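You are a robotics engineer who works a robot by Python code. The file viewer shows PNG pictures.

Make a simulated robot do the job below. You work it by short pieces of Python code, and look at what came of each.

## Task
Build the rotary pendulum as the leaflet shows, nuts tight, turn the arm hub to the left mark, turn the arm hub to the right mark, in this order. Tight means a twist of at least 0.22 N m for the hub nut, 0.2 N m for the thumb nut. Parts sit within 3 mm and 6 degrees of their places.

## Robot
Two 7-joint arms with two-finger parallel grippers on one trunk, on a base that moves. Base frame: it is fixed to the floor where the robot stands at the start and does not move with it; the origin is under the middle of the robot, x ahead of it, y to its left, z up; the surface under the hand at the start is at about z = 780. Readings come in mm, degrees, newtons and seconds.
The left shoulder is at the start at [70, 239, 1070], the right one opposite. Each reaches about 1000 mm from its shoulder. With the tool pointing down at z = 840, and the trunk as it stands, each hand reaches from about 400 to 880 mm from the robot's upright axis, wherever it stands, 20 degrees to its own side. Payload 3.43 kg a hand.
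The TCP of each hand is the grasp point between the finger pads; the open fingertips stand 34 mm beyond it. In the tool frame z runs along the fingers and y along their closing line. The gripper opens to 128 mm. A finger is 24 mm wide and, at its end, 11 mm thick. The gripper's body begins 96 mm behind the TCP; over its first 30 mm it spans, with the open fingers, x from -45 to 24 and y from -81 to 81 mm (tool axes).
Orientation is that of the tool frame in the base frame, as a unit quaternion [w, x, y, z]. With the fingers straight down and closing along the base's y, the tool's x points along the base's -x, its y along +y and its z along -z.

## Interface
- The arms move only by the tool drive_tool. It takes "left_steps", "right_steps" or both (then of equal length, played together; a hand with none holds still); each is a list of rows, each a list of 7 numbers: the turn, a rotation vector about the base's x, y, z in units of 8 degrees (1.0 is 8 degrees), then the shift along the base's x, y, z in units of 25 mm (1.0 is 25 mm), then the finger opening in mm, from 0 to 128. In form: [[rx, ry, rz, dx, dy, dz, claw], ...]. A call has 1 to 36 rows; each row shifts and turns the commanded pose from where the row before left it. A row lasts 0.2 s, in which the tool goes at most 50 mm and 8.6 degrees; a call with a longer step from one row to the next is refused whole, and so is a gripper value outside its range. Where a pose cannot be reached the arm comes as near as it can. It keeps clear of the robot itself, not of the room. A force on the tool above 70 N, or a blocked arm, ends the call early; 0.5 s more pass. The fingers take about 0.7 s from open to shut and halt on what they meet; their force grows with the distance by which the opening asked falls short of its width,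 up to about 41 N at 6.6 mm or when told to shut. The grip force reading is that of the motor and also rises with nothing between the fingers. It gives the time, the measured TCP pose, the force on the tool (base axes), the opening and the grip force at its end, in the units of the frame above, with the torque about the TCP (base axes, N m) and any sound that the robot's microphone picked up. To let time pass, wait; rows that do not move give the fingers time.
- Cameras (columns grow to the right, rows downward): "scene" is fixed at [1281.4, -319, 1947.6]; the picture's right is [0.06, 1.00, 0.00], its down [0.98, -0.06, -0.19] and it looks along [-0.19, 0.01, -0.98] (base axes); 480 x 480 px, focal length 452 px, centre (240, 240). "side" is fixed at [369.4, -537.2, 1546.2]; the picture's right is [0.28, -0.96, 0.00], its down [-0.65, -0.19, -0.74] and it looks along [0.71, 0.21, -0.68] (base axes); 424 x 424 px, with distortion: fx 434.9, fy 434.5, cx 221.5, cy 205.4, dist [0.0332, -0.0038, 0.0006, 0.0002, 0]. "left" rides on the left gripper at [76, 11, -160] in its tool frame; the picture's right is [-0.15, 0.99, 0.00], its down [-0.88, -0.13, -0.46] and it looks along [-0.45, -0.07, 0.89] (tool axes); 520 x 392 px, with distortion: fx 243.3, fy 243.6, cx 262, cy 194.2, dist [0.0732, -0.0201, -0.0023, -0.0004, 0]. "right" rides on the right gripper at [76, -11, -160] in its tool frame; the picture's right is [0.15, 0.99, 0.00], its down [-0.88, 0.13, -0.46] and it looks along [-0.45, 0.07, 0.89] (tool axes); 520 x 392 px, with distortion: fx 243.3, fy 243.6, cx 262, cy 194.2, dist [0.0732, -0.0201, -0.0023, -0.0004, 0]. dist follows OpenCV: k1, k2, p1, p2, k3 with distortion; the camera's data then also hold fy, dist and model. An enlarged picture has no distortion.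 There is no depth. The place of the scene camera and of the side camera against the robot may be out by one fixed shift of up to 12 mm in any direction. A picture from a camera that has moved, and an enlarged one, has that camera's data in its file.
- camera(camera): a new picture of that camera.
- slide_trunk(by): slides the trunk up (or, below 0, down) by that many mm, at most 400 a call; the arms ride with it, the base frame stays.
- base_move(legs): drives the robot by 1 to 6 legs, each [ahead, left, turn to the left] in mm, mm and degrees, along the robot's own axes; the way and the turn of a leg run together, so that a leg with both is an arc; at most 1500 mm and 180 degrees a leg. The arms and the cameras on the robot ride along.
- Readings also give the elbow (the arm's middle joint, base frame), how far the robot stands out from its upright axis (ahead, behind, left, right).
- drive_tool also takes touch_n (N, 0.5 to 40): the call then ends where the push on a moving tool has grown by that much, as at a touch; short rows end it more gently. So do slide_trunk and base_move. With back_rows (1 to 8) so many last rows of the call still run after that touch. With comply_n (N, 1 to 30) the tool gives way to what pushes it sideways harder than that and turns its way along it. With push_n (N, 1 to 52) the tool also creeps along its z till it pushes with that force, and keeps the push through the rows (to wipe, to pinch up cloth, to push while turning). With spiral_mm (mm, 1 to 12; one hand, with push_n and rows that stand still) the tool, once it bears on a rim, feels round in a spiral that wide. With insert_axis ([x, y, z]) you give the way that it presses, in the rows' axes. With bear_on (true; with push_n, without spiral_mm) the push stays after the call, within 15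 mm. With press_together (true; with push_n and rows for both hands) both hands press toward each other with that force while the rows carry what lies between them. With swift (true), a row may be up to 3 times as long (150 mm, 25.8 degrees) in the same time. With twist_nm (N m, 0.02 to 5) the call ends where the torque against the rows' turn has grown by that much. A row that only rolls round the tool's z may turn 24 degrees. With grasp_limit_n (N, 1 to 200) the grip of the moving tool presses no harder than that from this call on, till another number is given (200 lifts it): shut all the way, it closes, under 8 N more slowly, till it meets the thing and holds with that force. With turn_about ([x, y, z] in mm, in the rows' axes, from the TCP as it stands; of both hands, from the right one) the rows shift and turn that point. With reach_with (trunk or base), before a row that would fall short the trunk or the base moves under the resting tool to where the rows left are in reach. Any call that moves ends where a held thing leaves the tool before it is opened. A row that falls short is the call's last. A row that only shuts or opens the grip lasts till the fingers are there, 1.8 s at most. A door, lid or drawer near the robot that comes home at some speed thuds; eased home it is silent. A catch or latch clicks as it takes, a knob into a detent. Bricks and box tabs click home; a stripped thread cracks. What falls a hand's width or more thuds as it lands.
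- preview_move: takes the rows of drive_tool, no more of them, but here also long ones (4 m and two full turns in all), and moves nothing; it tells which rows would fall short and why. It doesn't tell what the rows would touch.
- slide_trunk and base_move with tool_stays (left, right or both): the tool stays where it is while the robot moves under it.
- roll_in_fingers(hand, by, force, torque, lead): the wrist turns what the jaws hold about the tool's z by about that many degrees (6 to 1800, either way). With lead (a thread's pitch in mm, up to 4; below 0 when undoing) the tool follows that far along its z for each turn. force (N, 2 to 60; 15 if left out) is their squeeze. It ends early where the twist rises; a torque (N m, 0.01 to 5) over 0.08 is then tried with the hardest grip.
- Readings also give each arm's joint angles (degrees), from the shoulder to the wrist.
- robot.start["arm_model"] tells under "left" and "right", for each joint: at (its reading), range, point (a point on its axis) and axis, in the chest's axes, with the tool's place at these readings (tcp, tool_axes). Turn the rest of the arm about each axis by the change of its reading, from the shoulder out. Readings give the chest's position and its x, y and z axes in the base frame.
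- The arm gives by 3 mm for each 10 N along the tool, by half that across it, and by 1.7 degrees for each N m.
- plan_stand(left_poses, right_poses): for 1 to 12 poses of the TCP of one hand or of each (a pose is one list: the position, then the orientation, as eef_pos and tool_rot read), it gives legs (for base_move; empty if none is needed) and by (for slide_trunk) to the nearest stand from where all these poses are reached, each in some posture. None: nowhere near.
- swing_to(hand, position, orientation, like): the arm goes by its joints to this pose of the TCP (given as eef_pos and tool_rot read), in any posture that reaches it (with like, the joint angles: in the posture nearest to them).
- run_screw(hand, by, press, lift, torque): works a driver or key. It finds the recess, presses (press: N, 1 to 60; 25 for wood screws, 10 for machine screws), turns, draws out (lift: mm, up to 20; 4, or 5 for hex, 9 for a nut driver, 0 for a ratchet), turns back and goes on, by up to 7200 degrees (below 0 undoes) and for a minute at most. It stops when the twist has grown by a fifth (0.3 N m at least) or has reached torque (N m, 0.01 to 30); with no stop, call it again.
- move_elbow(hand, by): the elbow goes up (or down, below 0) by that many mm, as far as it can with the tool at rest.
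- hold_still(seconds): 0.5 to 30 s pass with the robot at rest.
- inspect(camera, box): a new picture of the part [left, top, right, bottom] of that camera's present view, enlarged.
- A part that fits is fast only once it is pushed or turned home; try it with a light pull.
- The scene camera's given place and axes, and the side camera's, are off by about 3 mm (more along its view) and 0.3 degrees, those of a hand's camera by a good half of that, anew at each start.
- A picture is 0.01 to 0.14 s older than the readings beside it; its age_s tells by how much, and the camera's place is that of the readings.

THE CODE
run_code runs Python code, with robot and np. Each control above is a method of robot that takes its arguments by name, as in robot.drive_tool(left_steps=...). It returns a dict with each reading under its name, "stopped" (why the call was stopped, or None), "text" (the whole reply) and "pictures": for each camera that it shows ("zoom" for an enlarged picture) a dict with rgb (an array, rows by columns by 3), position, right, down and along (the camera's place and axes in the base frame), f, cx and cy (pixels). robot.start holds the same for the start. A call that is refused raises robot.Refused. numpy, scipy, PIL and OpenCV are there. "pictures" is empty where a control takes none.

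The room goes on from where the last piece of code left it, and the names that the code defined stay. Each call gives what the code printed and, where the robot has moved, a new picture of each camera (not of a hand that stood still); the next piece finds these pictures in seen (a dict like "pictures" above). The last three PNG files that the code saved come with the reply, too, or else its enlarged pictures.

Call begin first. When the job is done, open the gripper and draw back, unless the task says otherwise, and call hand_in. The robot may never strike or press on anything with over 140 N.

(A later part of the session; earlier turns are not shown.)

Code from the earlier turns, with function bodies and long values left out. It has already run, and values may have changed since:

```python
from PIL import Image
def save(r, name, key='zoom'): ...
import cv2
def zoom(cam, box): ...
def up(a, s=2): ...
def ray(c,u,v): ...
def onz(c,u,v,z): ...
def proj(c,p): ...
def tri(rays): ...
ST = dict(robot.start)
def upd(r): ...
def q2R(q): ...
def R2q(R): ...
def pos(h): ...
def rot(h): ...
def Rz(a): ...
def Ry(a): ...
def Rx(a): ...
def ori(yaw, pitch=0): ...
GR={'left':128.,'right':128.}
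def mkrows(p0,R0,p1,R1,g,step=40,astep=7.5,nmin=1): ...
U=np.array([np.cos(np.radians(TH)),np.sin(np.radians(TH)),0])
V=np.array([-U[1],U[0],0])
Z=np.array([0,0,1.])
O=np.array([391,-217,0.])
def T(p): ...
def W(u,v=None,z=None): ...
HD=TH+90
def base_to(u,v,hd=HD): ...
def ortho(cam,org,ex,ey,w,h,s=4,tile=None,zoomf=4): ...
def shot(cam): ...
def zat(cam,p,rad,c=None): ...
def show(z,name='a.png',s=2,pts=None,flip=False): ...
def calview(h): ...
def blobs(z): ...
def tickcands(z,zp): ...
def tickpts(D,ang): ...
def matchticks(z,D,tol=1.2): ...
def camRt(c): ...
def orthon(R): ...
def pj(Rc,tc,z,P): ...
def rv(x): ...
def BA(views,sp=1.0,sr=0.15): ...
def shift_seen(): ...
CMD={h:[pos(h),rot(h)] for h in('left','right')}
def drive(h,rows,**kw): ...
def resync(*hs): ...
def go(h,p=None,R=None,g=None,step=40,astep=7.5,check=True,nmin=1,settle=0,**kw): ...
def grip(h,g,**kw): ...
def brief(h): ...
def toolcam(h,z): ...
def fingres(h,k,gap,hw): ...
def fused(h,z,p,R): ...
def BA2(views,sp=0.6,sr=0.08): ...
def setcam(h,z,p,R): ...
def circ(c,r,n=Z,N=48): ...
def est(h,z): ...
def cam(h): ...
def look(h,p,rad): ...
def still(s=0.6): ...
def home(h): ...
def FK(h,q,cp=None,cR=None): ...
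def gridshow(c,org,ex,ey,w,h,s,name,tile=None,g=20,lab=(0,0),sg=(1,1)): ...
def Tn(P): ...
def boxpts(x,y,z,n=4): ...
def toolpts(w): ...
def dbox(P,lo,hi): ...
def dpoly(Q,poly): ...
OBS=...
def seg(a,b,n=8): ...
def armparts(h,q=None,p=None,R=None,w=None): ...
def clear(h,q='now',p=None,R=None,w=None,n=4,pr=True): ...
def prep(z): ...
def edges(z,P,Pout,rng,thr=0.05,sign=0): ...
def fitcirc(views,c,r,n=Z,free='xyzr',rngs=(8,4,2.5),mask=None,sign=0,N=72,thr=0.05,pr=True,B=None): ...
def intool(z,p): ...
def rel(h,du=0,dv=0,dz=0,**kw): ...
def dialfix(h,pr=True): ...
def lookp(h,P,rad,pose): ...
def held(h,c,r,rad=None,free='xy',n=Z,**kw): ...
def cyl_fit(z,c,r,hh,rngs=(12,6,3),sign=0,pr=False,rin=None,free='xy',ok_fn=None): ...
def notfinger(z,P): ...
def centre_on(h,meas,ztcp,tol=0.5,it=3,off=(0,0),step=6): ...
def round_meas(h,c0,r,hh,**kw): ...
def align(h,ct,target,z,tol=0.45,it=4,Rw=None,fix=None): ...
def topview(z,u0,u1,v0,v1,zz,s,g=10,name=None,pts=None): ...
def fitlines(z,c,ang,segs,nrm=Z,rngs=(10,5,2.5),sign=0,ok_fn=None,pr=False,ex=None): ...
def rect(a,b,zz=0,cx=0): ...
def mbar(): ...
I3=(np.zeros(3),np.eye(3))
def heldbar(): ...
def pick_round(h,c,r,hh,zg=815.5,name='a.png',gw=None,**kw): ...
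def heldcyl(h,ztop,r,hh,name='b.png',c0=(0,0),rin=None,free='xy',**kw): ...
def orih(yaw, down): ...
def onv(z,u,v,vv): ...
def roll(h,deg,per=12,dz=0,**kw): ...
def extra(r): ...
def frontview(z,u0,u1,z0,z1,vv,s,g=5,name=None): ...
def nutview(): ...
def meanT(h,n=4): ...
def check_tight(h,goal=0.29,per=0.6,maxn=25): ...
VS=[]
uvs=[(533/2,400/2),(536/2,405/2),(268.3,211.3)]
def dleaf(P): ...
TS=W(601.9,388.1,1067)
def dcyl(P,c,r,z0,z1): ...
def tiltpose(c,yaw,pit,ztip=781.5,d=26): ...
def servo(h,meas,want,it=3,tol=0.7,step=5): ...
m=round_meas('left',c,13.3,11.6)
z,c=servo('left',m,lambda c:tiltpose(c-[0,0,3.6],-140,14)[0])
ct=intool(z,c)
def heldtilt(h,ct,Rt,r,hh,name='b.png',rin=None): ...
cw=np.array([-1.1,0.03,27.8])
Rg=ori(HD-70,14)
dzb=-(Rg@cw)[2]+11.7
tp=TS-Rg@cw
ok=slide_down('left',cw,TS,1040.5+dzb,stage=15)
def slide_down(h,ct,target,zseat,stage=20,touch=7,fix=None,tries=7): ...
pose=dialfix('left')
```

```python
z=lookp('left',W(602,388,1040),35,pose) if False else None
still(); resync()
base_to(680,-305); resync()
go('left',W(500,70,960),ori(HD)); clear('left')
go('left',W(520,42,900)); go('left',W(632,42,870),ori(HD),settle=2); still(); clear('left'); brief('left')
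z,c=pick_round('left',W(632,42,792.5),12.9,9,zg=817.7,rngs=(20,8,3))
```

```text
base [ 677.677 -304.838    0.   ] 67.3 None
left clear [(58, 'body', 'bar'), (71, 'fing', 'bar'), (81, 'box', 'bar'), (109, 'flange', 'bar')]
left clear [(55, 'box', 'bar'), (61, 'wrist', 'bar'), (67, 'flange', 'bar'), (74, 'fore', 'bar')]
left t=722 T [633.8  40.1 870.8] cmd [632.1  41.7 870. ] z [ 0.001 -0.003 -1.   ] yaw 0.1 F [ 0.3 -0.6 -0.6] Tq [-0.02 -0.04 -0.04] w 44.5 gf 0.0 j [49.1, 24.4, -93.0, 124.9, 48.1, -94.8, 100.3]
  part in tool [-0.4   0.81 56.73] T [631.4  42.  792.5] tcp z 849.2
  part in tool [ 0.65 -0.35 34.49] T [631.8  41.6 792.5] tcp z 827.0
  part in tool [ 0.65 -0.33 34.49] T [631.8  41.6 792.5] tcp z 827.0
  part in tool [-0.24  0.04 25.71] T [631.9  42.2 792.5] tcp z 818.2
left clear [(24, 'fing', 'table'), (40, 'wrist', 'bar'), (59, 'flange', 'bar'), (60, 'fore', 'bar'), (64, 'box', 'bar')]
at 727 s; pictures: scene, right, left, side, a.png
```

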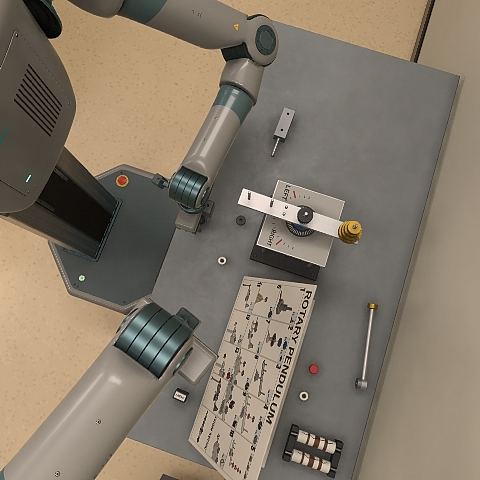

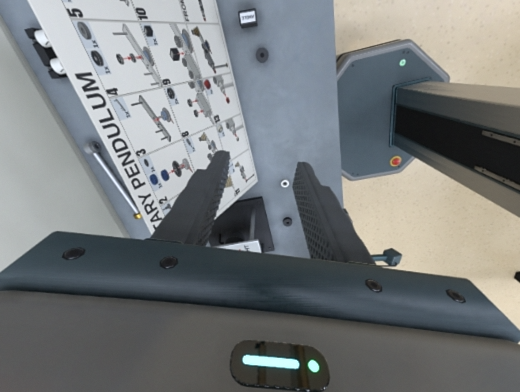

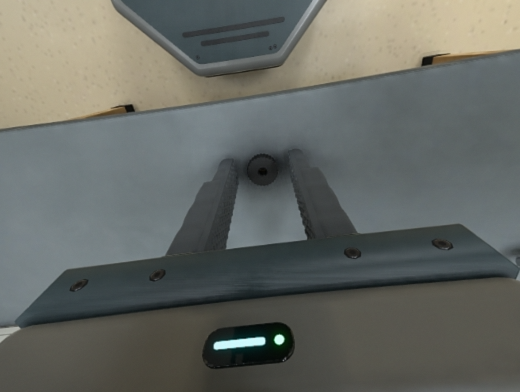

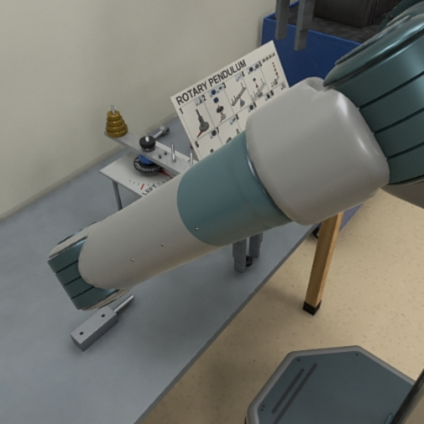

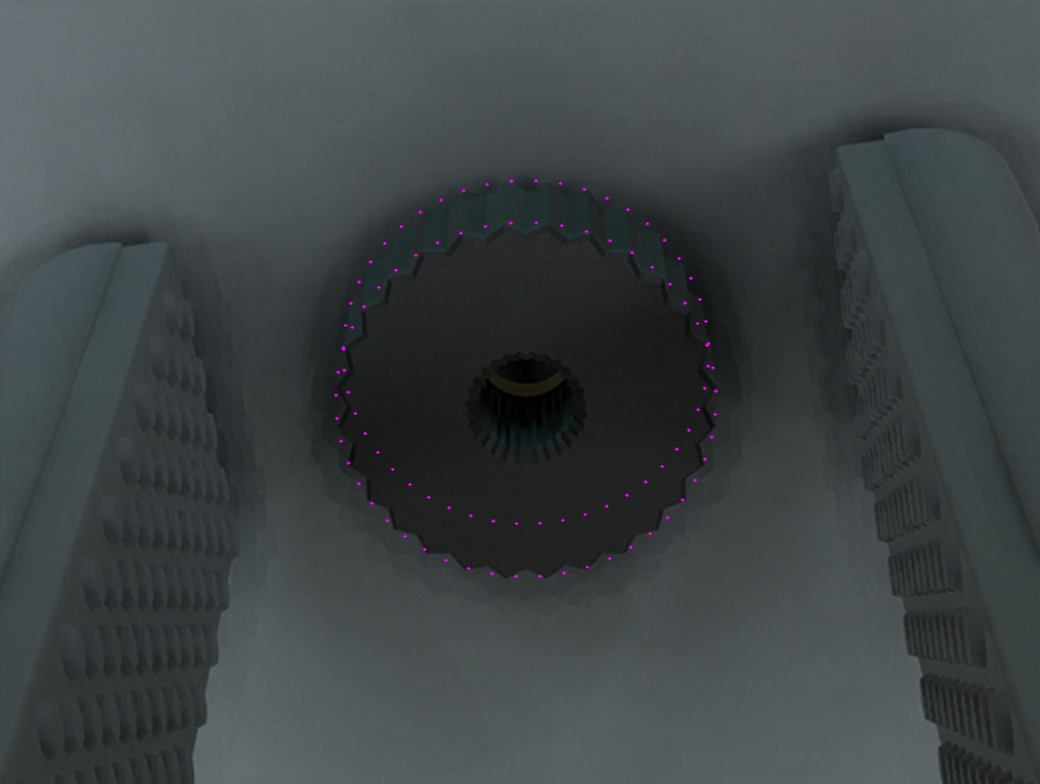

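```python
zt=intool(z,c)[2]
grip('left',0); still(); brief('left'); rel('left',0,0,30,step=8); still()
cn=heldcyl('left',zt,12.6,10,rin=3.8,name='b.png')
go('left',W(520,42,900)); go('left',W(480,100,1000)); go('left',W(480,250,1140)); go('left',W(645,400,1140),ori(HD-70),settle=2); still()
pose=dialfix('left'); z=lookp('left',TS,10,pose)
def tipfit(z,c,r=1.9,rngs=(10,5,2.5),**kw): return fitcirc([z],c,r,free='xy',rngs=rngs,N=32,**kw)[0]
ts=tipfit(z,TS); show(z,'a.png',pts=[circ(ts,1.9,N=16)]); brief('left')
```

```text
left t=728 T [631.3  42.7 819.1] cmd [631.4  42.3 818.8] z [-0.001 -0.004 -1.   ] yaw 0.1 F [-0.1 -0.9  0.2] Tq [-0.01  0.01  0.01] w 24.3 gf 41.0 j [46.3, 24.7, -95.5, 118.8, 43.8, -89.2, 97.1]
held [-0.61 -0.09 25.71] inl 16 d 25.20
  hole [-0.85 -0.   25.71] d 7.80
dialfix 8 [ 0.08  0.41 -0.12  0.01  0.03  0.11] rms 0.92
circle [ 600.91  386.97 1067.  ] d=3.80 inl 11/32 rms 0.36
left t=739 T [ 644.9  400.8 1139.1] cmd [ 645.   400.2 1139.8] z [-0.001 -0.003 -1.   ] yaw -70.1 F [-0.3 -0.3  0. ] Tq [0.03 0.   0.03] w 24.3 gf 40.8 j [85.1, 13.4, -79.3, 72.1, 82.3, -97.6, -11.6]
at 739 s; pictures: scene, left, side, b.png, a.png
```

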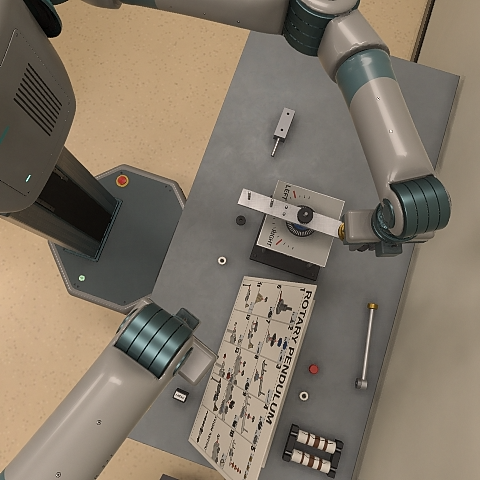

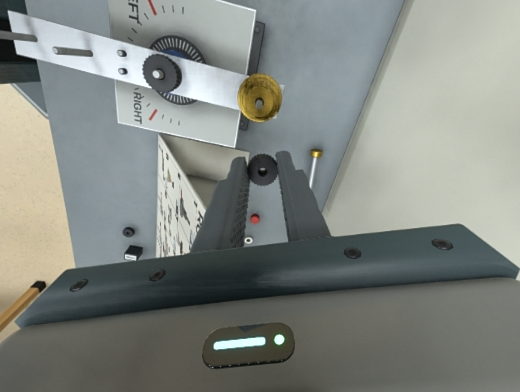

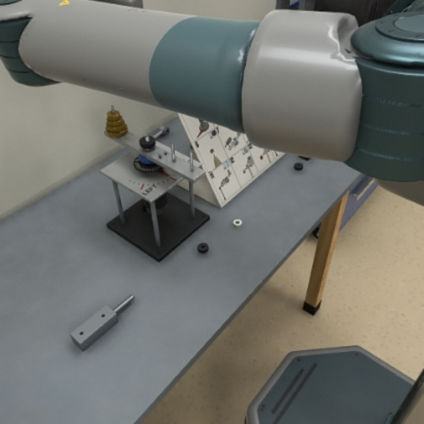

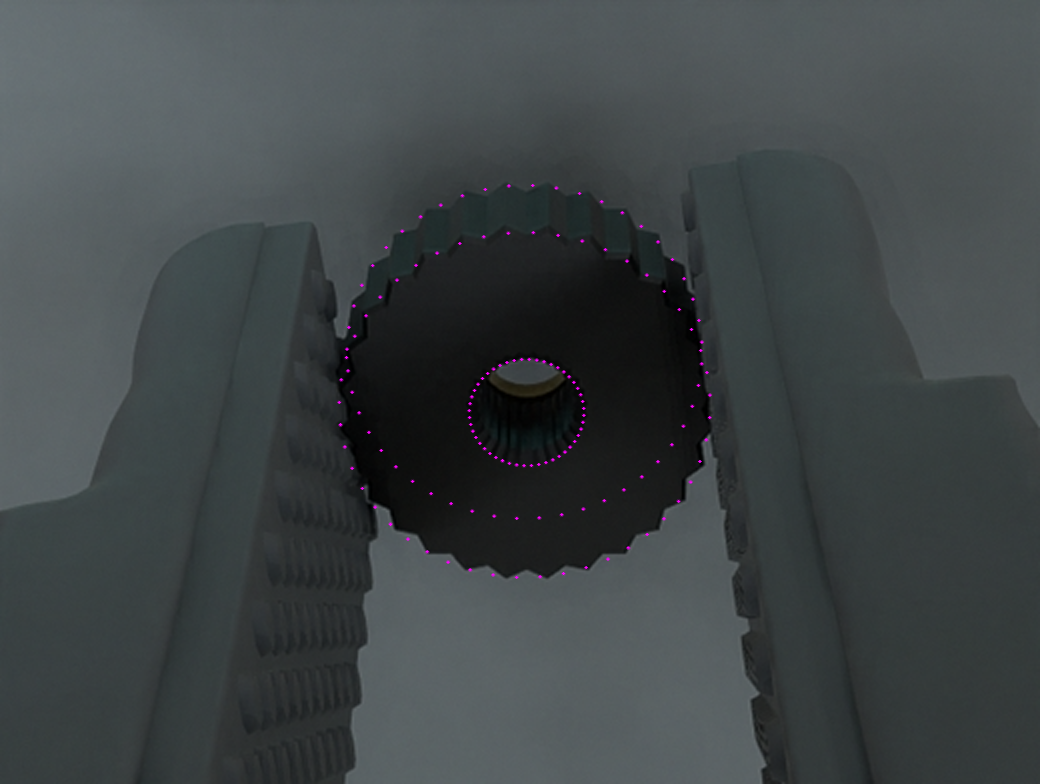

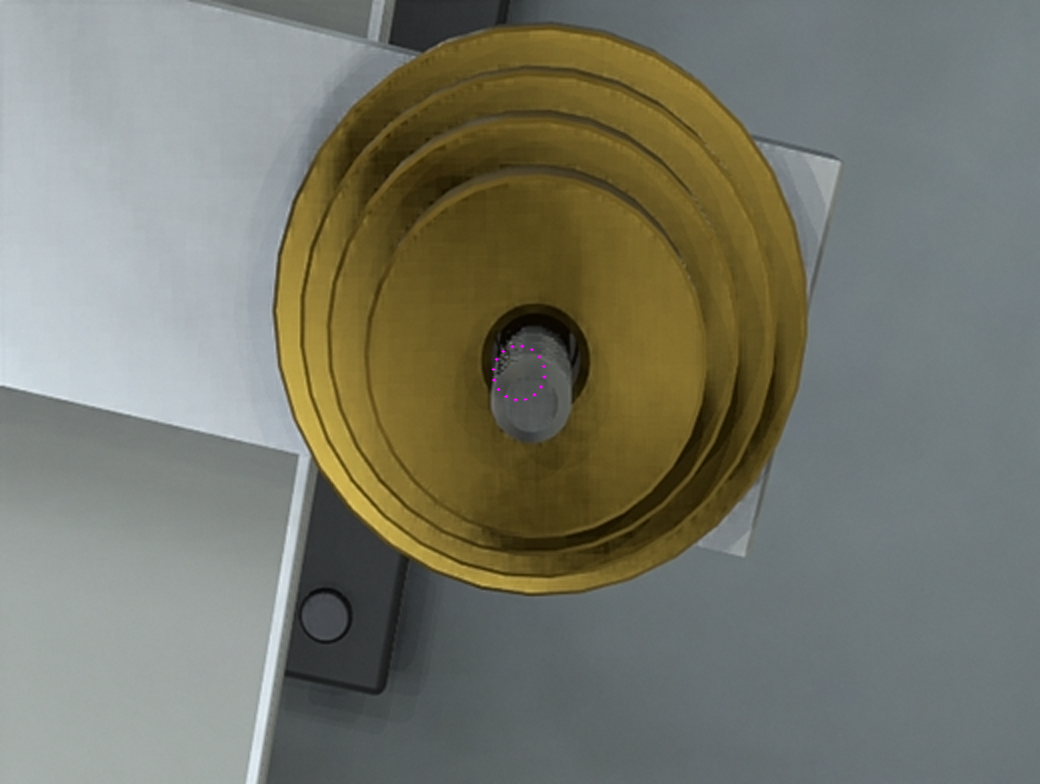

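```python
print(T(onz(z,531/2,403/2,1072)),T(onz(z,536/2,357/2,1052.3)))
for v,q in zip(VS,uvs): print(T(onz(v,*q,1072)))
TS=(onz(z,531/2,403/2,1072)*2+onz(VS[0],*uvs[0],1072)+onz(VS[2],*uvs[2],1072))/4; print(T(TS))
OBS['wts']=lambda P:np.minimum(dcyl(P,(602,388),24,1005,1030),dcyl(P,(602,388),17,1030,1073))
cn=np.array([-0.6,0,25.7])
go('left',[TS[0],TS[1],1122],ori(HD-70),step=12,settle=2); still()
p,R=align('left',cn,TS,1114,tol=0.35,it=6)
go('left',CMD['left'][0]+[0,0,-24],step=1,touch_n=5); still(); brief('left')
p,R=dialfix('left'); print(T(p+R@cn))
show(lookp('left',np.array([0,0,30.]),20,I3),'a.png')
```

```text
[ 602.119  388.19  1072.   ] [ 601.281  388.167 1052.3  ]
[ 601.436  388.121 1072.   ]
[ 600.789  387.882 1072.   ]
[ 600.758  388.116 1072.   ]
[ 601.608  388.154 1072.   ]
  err [ 0.43 -0.82] z 1121.5
  err [ 0.16 -0.57] z 1113.1
  err [-0.19  0.17] z 1112.9
STOPPED: stopped in row 23 (left hand): the force on the tool changed by as much as was asked; the commanded pose now lies on the row's line, as far along as the tool got
left t=750 T [ 602.2  388.1 1096.6] cmd [ 602.2  388.2 1096.6] z [ 0.005 -0.002 -1.   ] yaw -70.1 F [0.1 0.4 0.8] Tq [-0.07  0.03 -0.04] w 24.3 gf 41.0 j [82.7, 19.8, -81.3, 78.7, 82.1, -94.4, -11.3]
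dialfix 10 [ 0.57 -0.41 -0.72  0.02  0.03  0.06] rms 1.71
[ 603.309  387.849 1069.545]
at 750 s; pictures: scene, left, side, a.png
```

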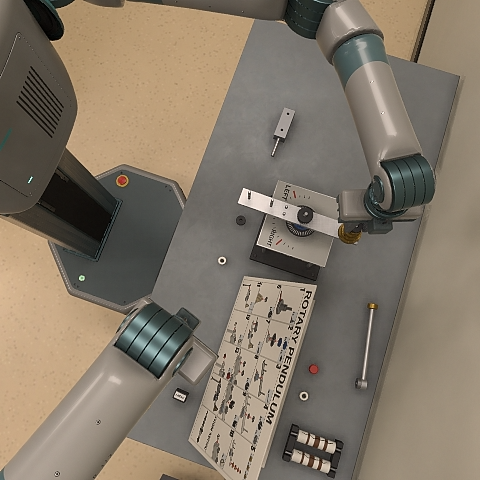

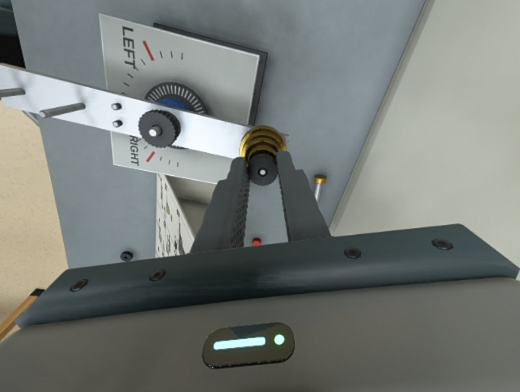

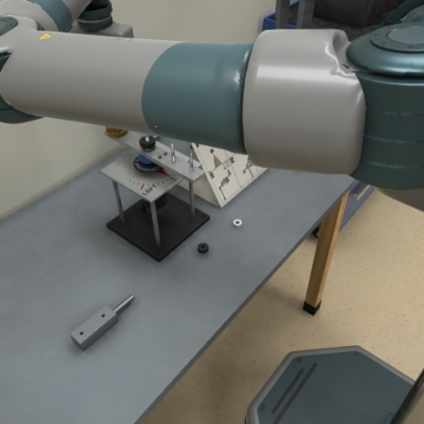

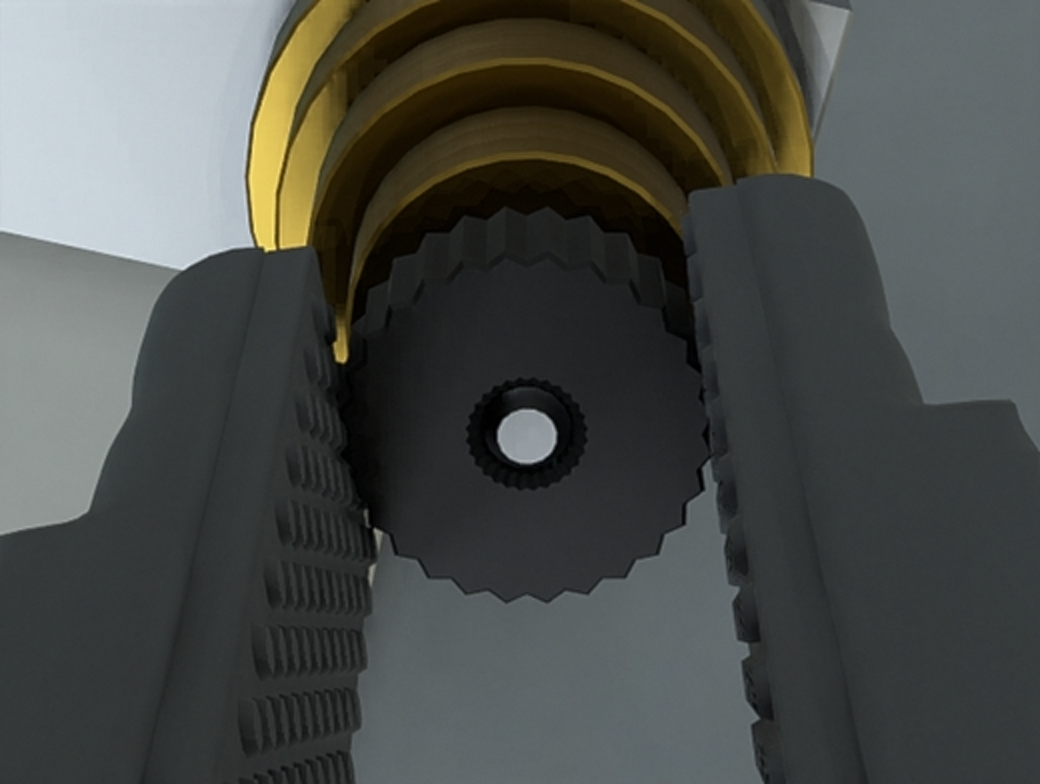

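```python
go('right',W(820,300,1180),ori(HD+90,35),g=100); go('right',W(810,375,1150),ori(HD+90,68),settle=2); still(); clear('right'); brief('right')
PR=est('right',shot('right'))
def sideview(z,v0,v1,z0,z1,uu,s,g=5,sgn=1):
    X,Y=np.meshgrid(v0+(np.arange(int((v1-v0)*s))+.5)/s,z1-(np.arange(int((z1-z0)*s))+.5)/s)
    P=O+X[...,None]*V+uu*U+Y[...,None]*Z
    uv=proj(z,P.reshape(-1,3)).reshape(*X.shape,2).astype(np.float32)-0.5
    im=cv2.remap(z['rgb'],uv[...,0],uv[...,1],cv2.INTER_CUBIC); im=(255*(im/255.)**0.7).astype(np.uint8); ov=im.copy()
    for x in np.arange(np.ceil(v0/g)*g,v1,g): cv2.line(ov,(int((x-v0)*s),0),(int((x-v0)*s),im.shape[0]),(255,255,0),1); cv2.putText(im,'%g'%x,(int((x-v0)*s)+2,12),0,0.35,(255,0,0),1)
    for y in np.arange(np.ceil(z0/g)*g,z1,g): cv2.line(ov,(0,int((z1-y)*s)),(im.shape[1],int((z1-y)*s)),(255,255,0),1); cv2.putText(im,'%g'%y,(2,int((z1-y)*s)-2),0,0.35,(255,0,0),1)
    return cv2.addWeighted(im,0.8,ov,0.2,0)
def nutview(): return sideview(lookp('right',W(602,388,1060),24,PR),368,408,1038,1080,602,10)
def rollv(h,deg,per=12,dz=0,**kw):
    n=int(np.ceil(abs(deg)/per)); p,R=CMD[h]
    r=drive(h,[[0,0,float(-deg/n/8),0,0,float(dz/n/25),GR[h]] for _ in range(n)],**kw)
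    if not r['stopped']: CMD[h][1]=Rz(-deg)@R
    return r
IM=[nutview()]
r=rollv('left',-160,per=20,push_n=3); extra(r); brief('left')
r=rollv('left',300,per=15,push_n=4,twist_nm=0.15); extra(r); brief('left')
IM.append(nutview()); Image.fromarray(np.hstack(IM)).save('a.png')
```

```text
right clear [(61, 'cam', 'leaf'), (82, 'fing', 'leaf'), (104, 'body', 'leaf'), (114, 'wrist', 'leaf')]
right t=754 T [ 809.4  376.8 1149.5] cmd [ 809.9  375.4 1149.9] z [-0.927 -0.002 -0.375] yaw 90.1 F [0.3 0.  0. ] Tq [0.01 0.   0.03] w 99.9 gf 0.0 j [73.8, 43.8, -82.7, 80.0, 146.4, -55.0, -81.7]
   > left joints allow a turn about the tool's z of: [320.0, -30.0]
left t=757 T [ 602.2  388.7 1095.6] cmd [ 602.2  388.7 1095.6] z [-0.005  0.007 -1.   ] yaw 89.3 F [-0.4  1.7  1.7] Tq [-0.05  0.04 -0.47] w 24.6 gf 40.8 j [73.4, 17.4, -66.9, 79.0, 69.8, -103.9, 145.7]
   > left joints allow a turn about the tool's z of: [20.0, -330.0]
left t=762 T [ 601.7  392.  1094.5] cmd [ 601.7  392.  1094.5] z [ 0.004  0.011 -1.   ] yaw -209.5 F [ 4.4 12.3  2.1] Tq [ 0.29 -0.17 -0.01] w 24.6 gf 40.5 j [81.4, 19.8, -81.0, 79.0, 80.2, -93.5, -150.8]
at 762 s; pictures: scene, right, left, side, a.png
```

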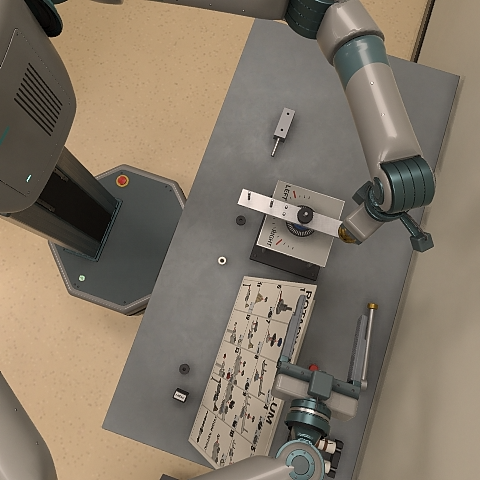

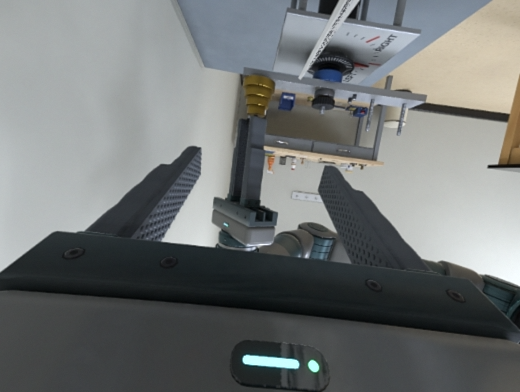

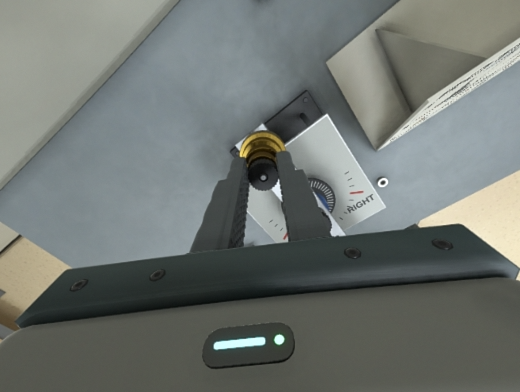

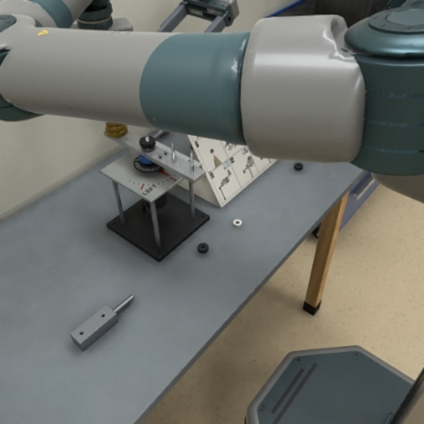

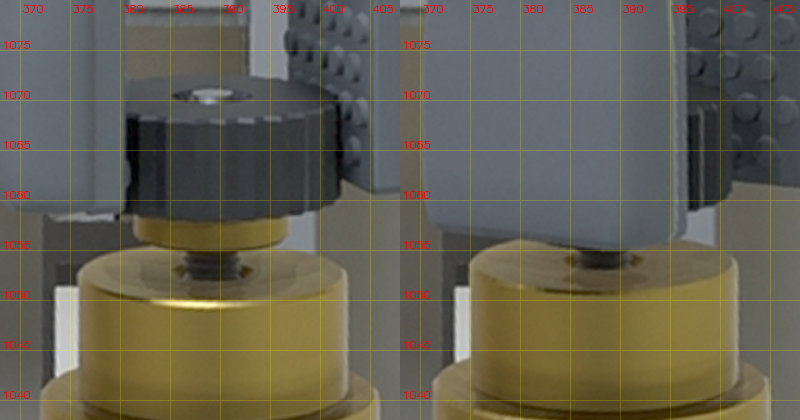

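```python
grip('left',42); still(); brief('left'); resync('left')
go('left',W(601.5,388.1,1096),ori(HD-209)); go('left',None,ori(HD-70),settle=2); still(); brief('left')
pose=dialfix('left'); z=lookp('left',W(602,388,1068),22,pose); c,_,_=cyl_fit(z,W(601.6,388.1,1069.5),12.6,10,pr=True,ok_fn=notfinger); show(z,'b.png',pts=[circ(c,12.6)])
IM.append(nutview()); Image.fromarray(np.hstack(IM)).save('a.png')
z=lookp('left',W(600,260,1005),80,pose); topview(z,560,640,190,330,1005,6,name='c.png');
```

```text
left t=764 T [ 601.3  392.2 1094.4] cmd [ 601.6  392.  1094.5] z [ 0.002  0.013 -1.   ] yaw -209.3 F [-0.4  0.4 -0.5] Tq [ 0.   -0.01 -0.01] w 41.6 gf 0.1 j [81.4, 19.4, -81.2, 78.3, 80.1, -93.6, -150.8]
off command [-1.52  -4.487 -2.2  ] [-0.591  0.642 -0.979]
off command [-1.34  -4.665 -1.25 ] [ 0.108 -0.346 -0.421]
left t=770 T [ 601.7  382.  1094. ] cmd [ 601.7  385.7 1095.1] z [ 0.005  0.004 -1.   ] yaw -70.4 F [0.1 0.  0.7] Tq [-0.01 -0.    0.  ] w 41.6 gf 0.1 j [76.1, 19.1, -72.2, 80.2, 74.5, -99.8, -12.2]
dialfix 8 [ 1.35  0.44  0.64 -0.02  0.    0.05] rms 1.02
cyl [ 600.17  387.87 1069.5 ] d 25.20 inl 28/66
at 770 s; pictures: scene, left, side, b.png, a.png, c.png
```

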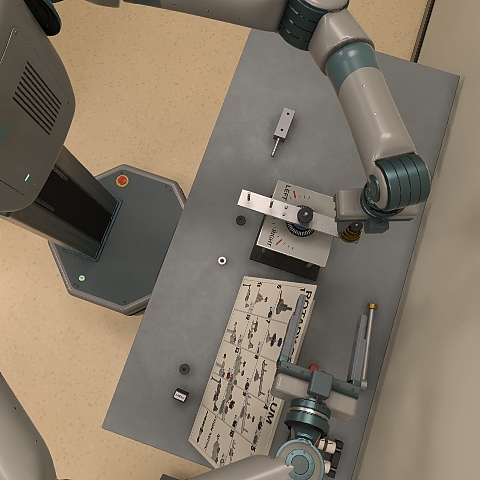

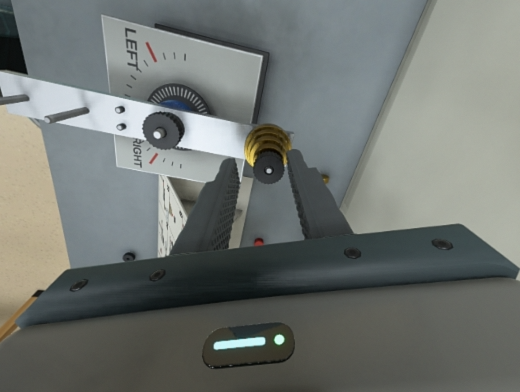

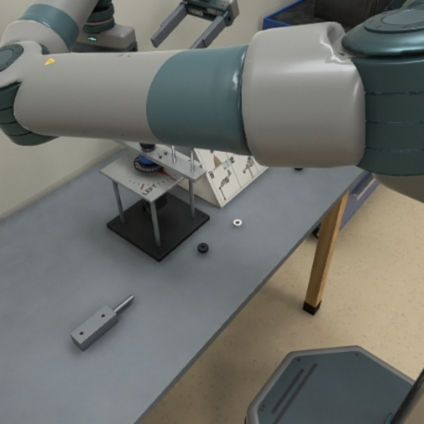

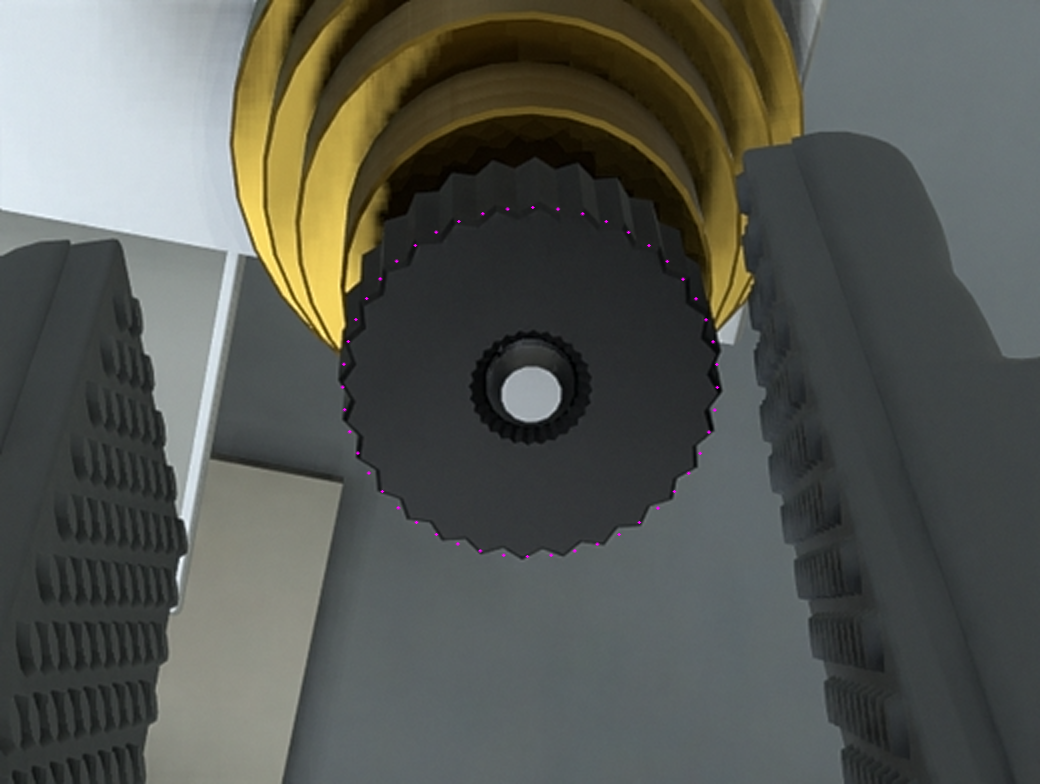

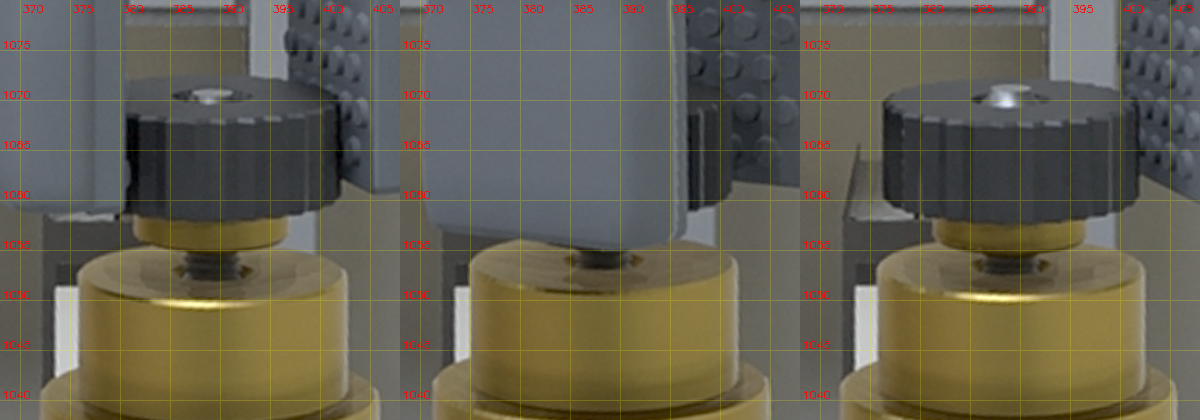

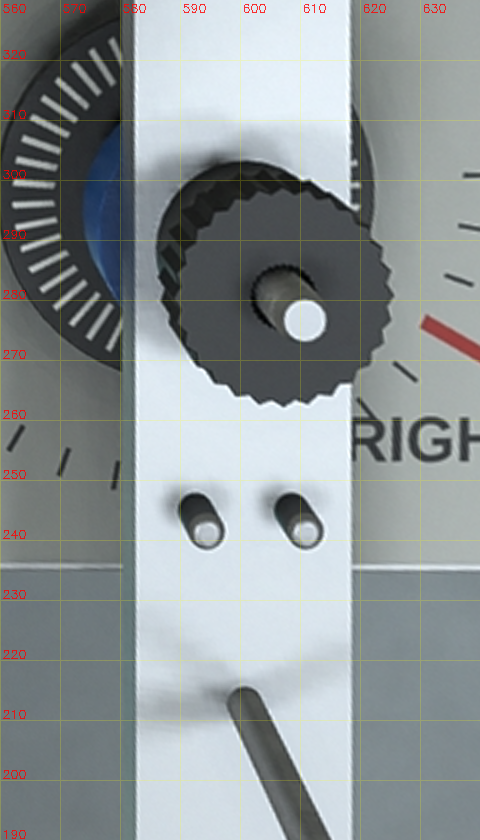

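```python
resync('left'); TS=W(600.2,387.9,1072)
p,R=align('left',np.array([0,0,25.]),TS,1094.5,tol=0.4,it=6,Rw=ori(HD-70)); brief('left')
def rollf(h,**kw):
    r=upd(robot.roll_in_fingers(hand=h,**kw)); extra(r); resync(h); GR[h]=round(ST[h+'_gripper_width']); brief(h); return r
r=rollf('left',by=720,force=12,lead=1.0)
IM=[IM[-1],nutview()]; Image.fromarray(np.hstack(IM)).save('a.png')
```

```text
err [-2.52  4.79] z 1093.9
  err [-0.41  0.13] z 1093.8
  err [0.43 0.25] z 1093.7
  err [-0.67 -1.16] z 1093.7
  err [ 0.24 -0.9 ] z 1093.6
  err [-0.1   0.17] z 1093.6
left t=776 T [ 599.   387.2 1094.4] cmd [ 599.1  386.5 1094.4] z [ 0.004  0.001 -1.   ] yaw -69.8 F [ 0.4 -0.6 -0.1] Tq [-0.01 -0.01  0.01] w 41.6 gf 0.1 j [76.2, 19.0, -72.1, 79.1, 74.4, -99.7, -12.7]
   > fingers rolled: 720.0
   > strokes: 6
left t=824 T [ 602.6  388.3 1093.2] cmd [ 602.6  388.3 1093.2] z [-0.005 -0.01  -1.   ] yaw -70.5 F [-0.3 -0.1  0.1] Tq [-0.01  0.02  0.02] w 40.2 gf 0.1 j [67.1, 13.9, -55.1, 77.9, 60.4, -111.6, -18.4]
at 824 s; pictures: scene, left, side, a.png
```

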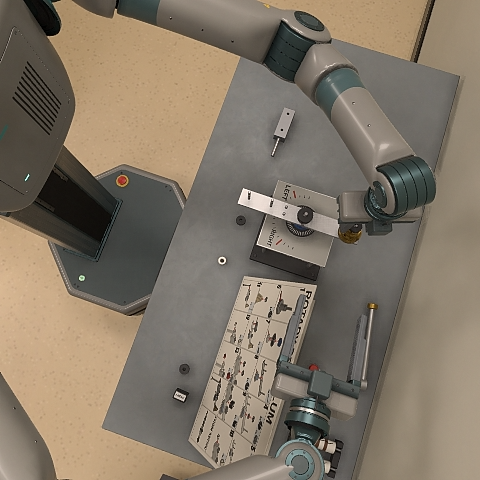

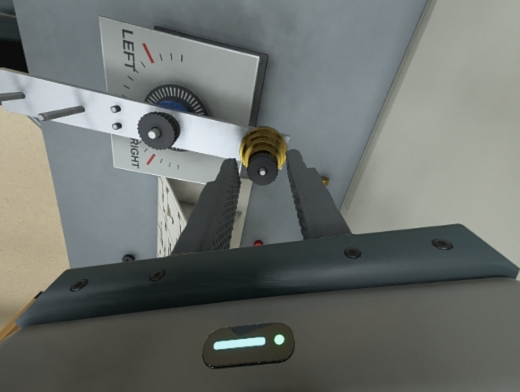

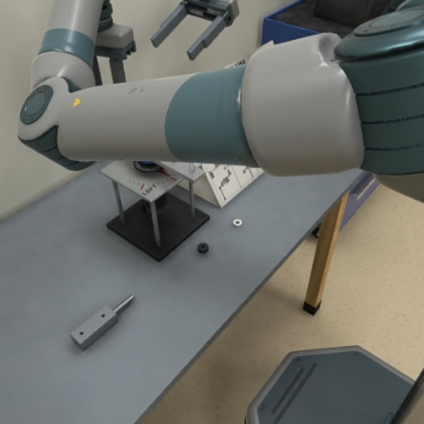

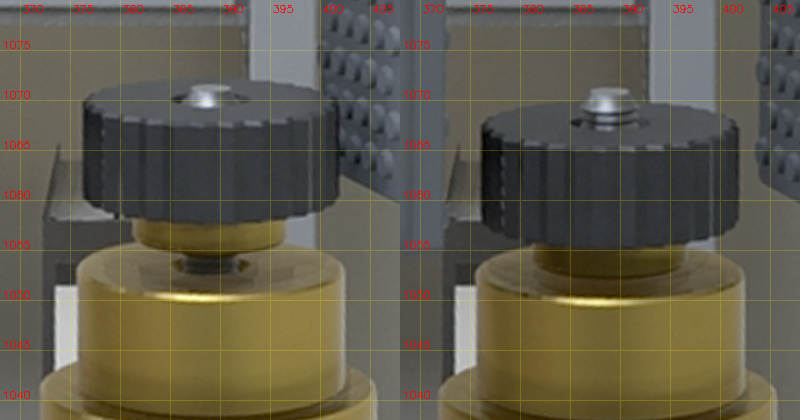

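```python
def nutcentre(h,c0,ztop,Rw,r=12.6,it=4,dzt=25.0):
    go(h,None,Rw,settle=2); still()
    st={'c':np.array([c0[0],c0[1],ztop])}
    def m():
        z=look(h,st['c'],22); c,_,inl=cyl_fit(z,st['c'],r,10,ok_fn=notfinger,rngs=(16,7,3)); st['c']=c; return z,c
    return centre_on(h,m,ztop+dzt,tol=0.4,it=it,step=4)
def stroke(h,yaw0,deg,lead=1.0,gopen=40,tw=0.12):
    p=CMD[h][0].copy()
    go(h,p,ori(HD+yaw0),g=gopen,settle=2); still(0.5); grip(h,0); still(0.5)
    r=rollv(h,deg,per=8,dz=-lead*deg/360,twist_nm=tw); brief(h); return bool(r['stopped'])
def finish(h,goal=0.28,per=0.7,maxn=40,gopen=40):
    for i in range(maxn):
        t,f,o=meanT(h,2); print('%.2f'%t[2],end=' ')
        if t[2]>=goal:
            t,f,o=meanT(h,4)
            if t[2]>=goal-0.015: print('\n held twist %.3f'%t[2],'F',f.round(1)); grip(h,gopen); return t[2]
        p,R=CMD[h]; drive(h,[[0,0,-per/8,0,0,0,0]]); CMD[h]=[p,Rz(-per)@R]
    print('not reached'); return None
z,c=nutcentre('left',W(601,388,0),1067.3,ori(HD-70))
hit=stroke('left',80,270)
if not hit:
    grip('left',40); z,c=nutcentre('left',c,1066.6,ori(HD-70)); hit=stroke('left',80,270)
print(hit)
IM.append(nutview()); Image.fromarray(np.hstack(IM)).save('a.png')
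```

```text
part in tool [ 2.84  0.78 25.47] T [ 599.5  387.1 1067.3] tcp z 1092.8
  part in tool [-0.01 -0.5  25.04] T [ 599.7  386.3 1067.3] tcp z 1092.3
left t=841 T [ 597.1  384.5 1092.9] cmd [ 598.7  386.6 1092.7] z [-0.    -0.013 -1.   ] yaw -189.7 F [-1.5 -4.9 -0.2] Tq [-0.18 -0.18  0.04] w 24.1 gf 41.1 j [83.6, 20.3, -85.0, 78.9, 83.9, -91.7, -131.1]
  part in tool [ 0.15  0.93 25.22] T [ 597.8  387.3 1066.6] tcp z 1091.8
  part in tool [ 2.01  0.37 25.71] T [ 596.4  387.4 1066.6] tcp z 1092.3
  part in tool [-0.13  0.41 25.63] T [ 595.8  387.6 1066.6] tcp z 1092.2
STOPPED: stopped in row 14 (left hand): the torque grew by the amount asked; the commanded pose is now the measured one
left t=861 T [ 598.   388.1 1092.1] cmd [ 598.   388.1 1092.1] z [ 0.006  0.006 -1.   ] yaw -23.1 F [ 0.7  3.  -1. ] Tq [-0.02 -0.04 -0.09] w 24.5 gf 41.2 j [79.7, 20.0, -77.3, 79.2, 78.4, -96.4, 34.9]
True
at 861 s; pictures: scene, left, side, a.png
```

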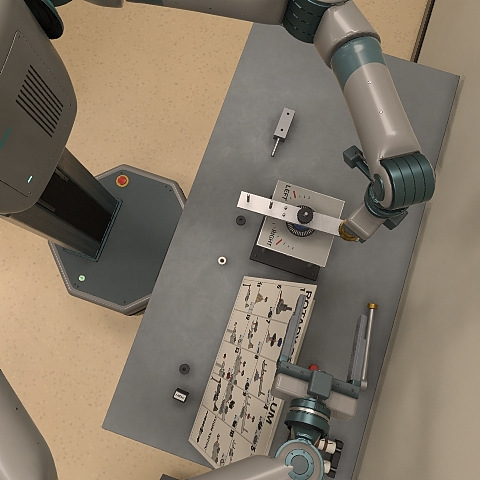

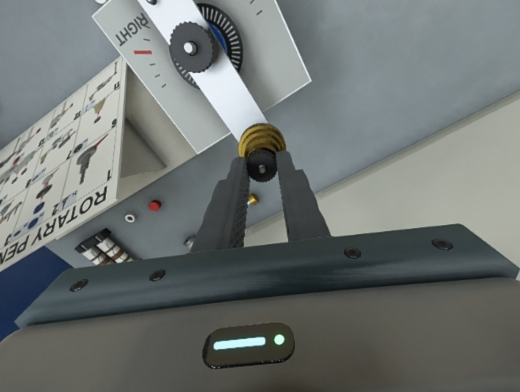

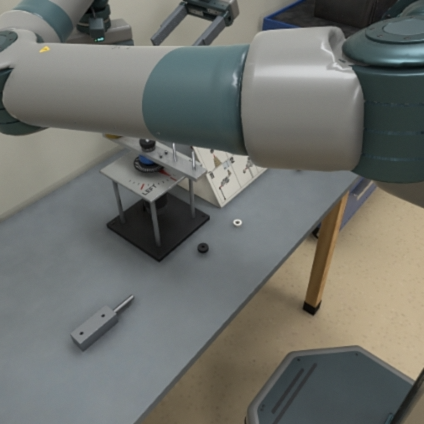

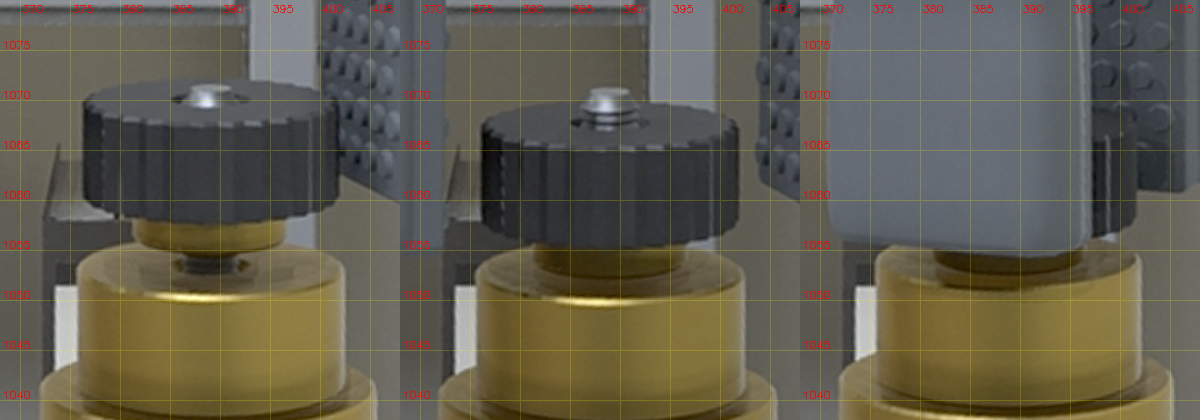

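```python
grip('left',40); still()
z,c=nutcentre('left',c,1066.4,ori(HD-40)); show(z,'b.png',pts=[circ(c,12.6)])
grip('left',0); still(); brief('left')
t=finish('left'); brief('left')
```

```text
part in tool [ 4.01  0.18 25.84] T [ 595.6  386.4 1066.4] tcp z 1092.3
  part in tool [ 0.27  0.33 25.74] T [ 594.8  385.5 1066.4] tcp z 1092.1
left t=867 T [ 595.5  385.1 1092.7] cmd [ 595.4  385.3 1092.5] z [ 0.006 -0.001 -1.   ] yaw -39.4 F [-0.6 -0.4 -0.4] Tq [ 0.01  0.01 -0.03] w 24.5 gf 40.6 j [79.9, 20.3, -77.8, 79.7, 78.9, -96.4, 18.7]
-0.04 0.03 0.06 -0.01 0.01 0.04 0.01 0.02 -0.03 0.01 0.05 0.02 0.05 0.10 0.06 0.02 0.02 0.07 0.02 0.05 0.05 0.02 0.03 0.07 0.04 0.04 0.05 0.06 0.03 0.07 0.09 0.01 0.10 0.07 0.10 0.08 0.07 0.08 0.04 0.09 not reached
left t=931 T [ 594.4  386.4 1092.9] cmd [ 595.4  385.3 1092.5] z [ 0.003 -0.003 -1.   ] yaw -67.0 F [ 1.3  0.1 -0.5] Tq [-0.02 -0.02  0.12] w 24.7 gf 40.8 j [80.5, 20.6, -79.2, 79.6, 79.9, -95.3, -8.7]
at 931 s; pictures: scene, left, side, b.png
```

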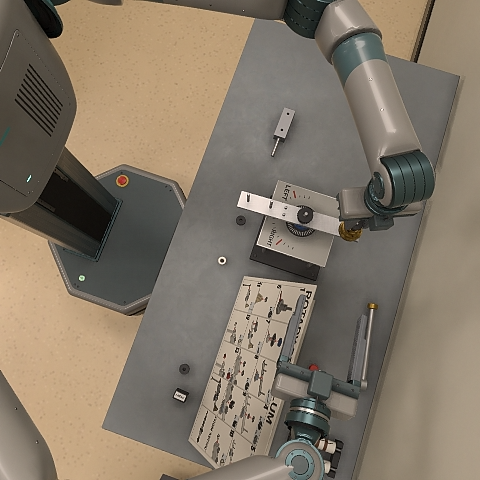

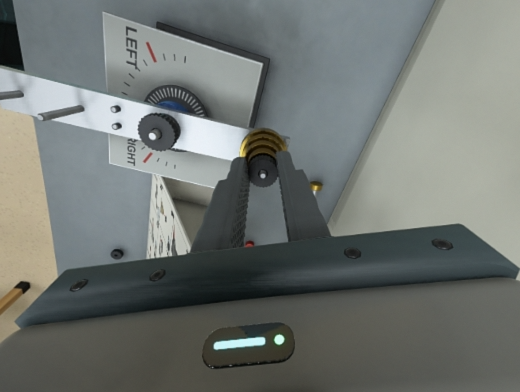

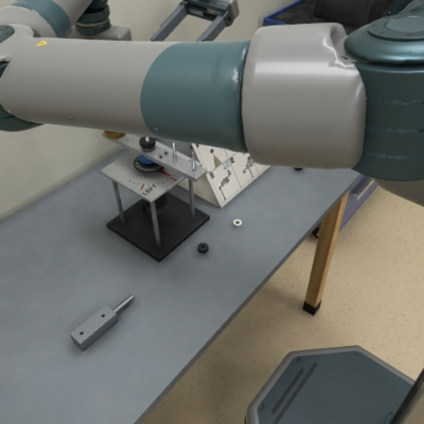

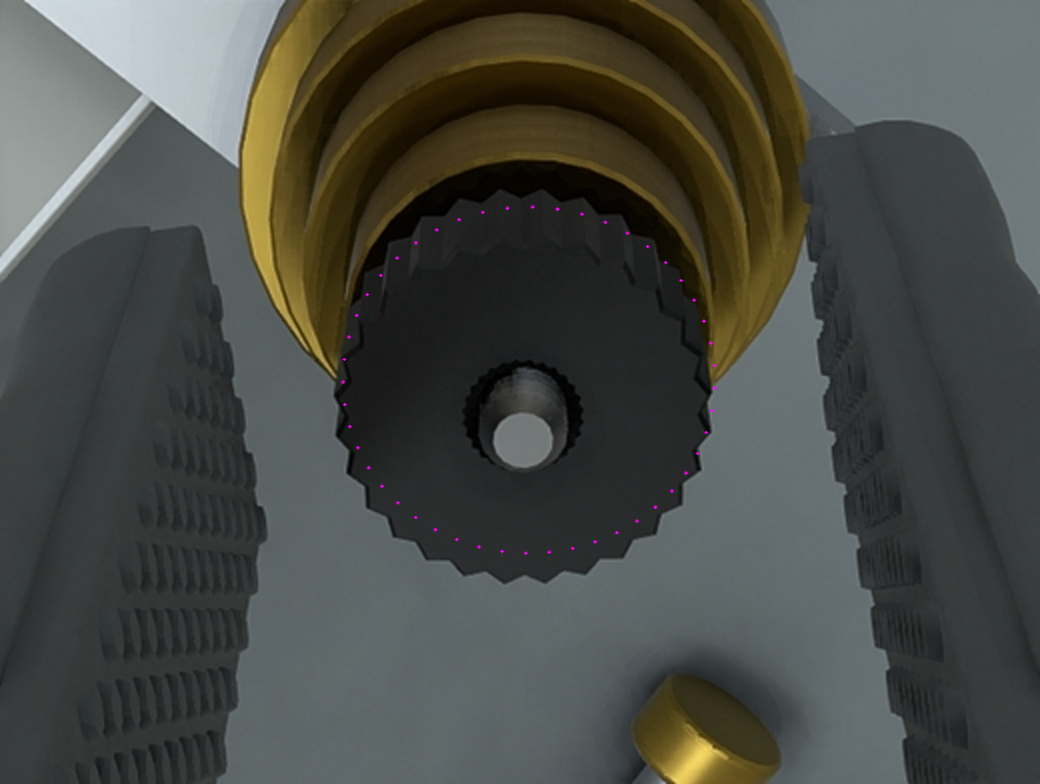

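```python
def nutfit(z,c,r=12.4,rngs=(30,10,4)):
    c=np.array(c,float); d=c-z['position']; d[2]=0; d/=np.linalg.norm(d)
    mk=lambda zz,Q:(Q@d>r*0.12)
    best=None
    for off in(-3,0,3):
        try: cc,_=fitcirc([z],c+off*d,r,free='xy',rngs=(16,8,4),mask=lambda zz,Q:mk(zz,Q)&notfinger(zz,Q+c),N=120,pr=False,sign=1)
        except Exception as e: continue
        P=circ(cc,r,N=120); E,nn,ok,g=edges(z,P,None,4,0.05,1); sc=(g*mk(z,P-cc)).sum()
        if best is None or sc>best[0]: best=(sc,cc)
    return best[1]
def nutcentre(h,c0,ztop,Rw,r=12.4,it=4,dzt=25.0):
    go(h,None,Rw,settle=2); still()
    st={'c':np.array([c0[0],c0[1],ztop])}
    def m():
        z=look(h,st['c'],22); c=nutfit(z,st['c'],r); st['c']=c; return z,c
    return centre_on(h,m,ztop+dzt,tol=0.4,it=it,step=4)
grip('left',40); still(); resync('left')
z,c=nutcentre('left',W(596,388,0),1066.3,ori(HD+20)); show(z,'b.png',pts=[circ(c,12.4)])
```

```text
part in tool [-0.25 -1.57 26.14] T [ 596.7  387.5 1066.3] tcp z 1092.4
  part in tool [-0.54 -0.37 26.79] T [ 597.2  386.8 1066.3] tcp z 1093.1
  part in tool [ 0.8   0.1  24.02] T [ 596.8  388.  1066.3] tcp z 1090.3
  part in tool [ 0.09 -0.52 24.44] T [ 596.6  387.3 1066.3] tcp z 1090.7
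at 940 s; pictures: scene, left, side, b.png
```

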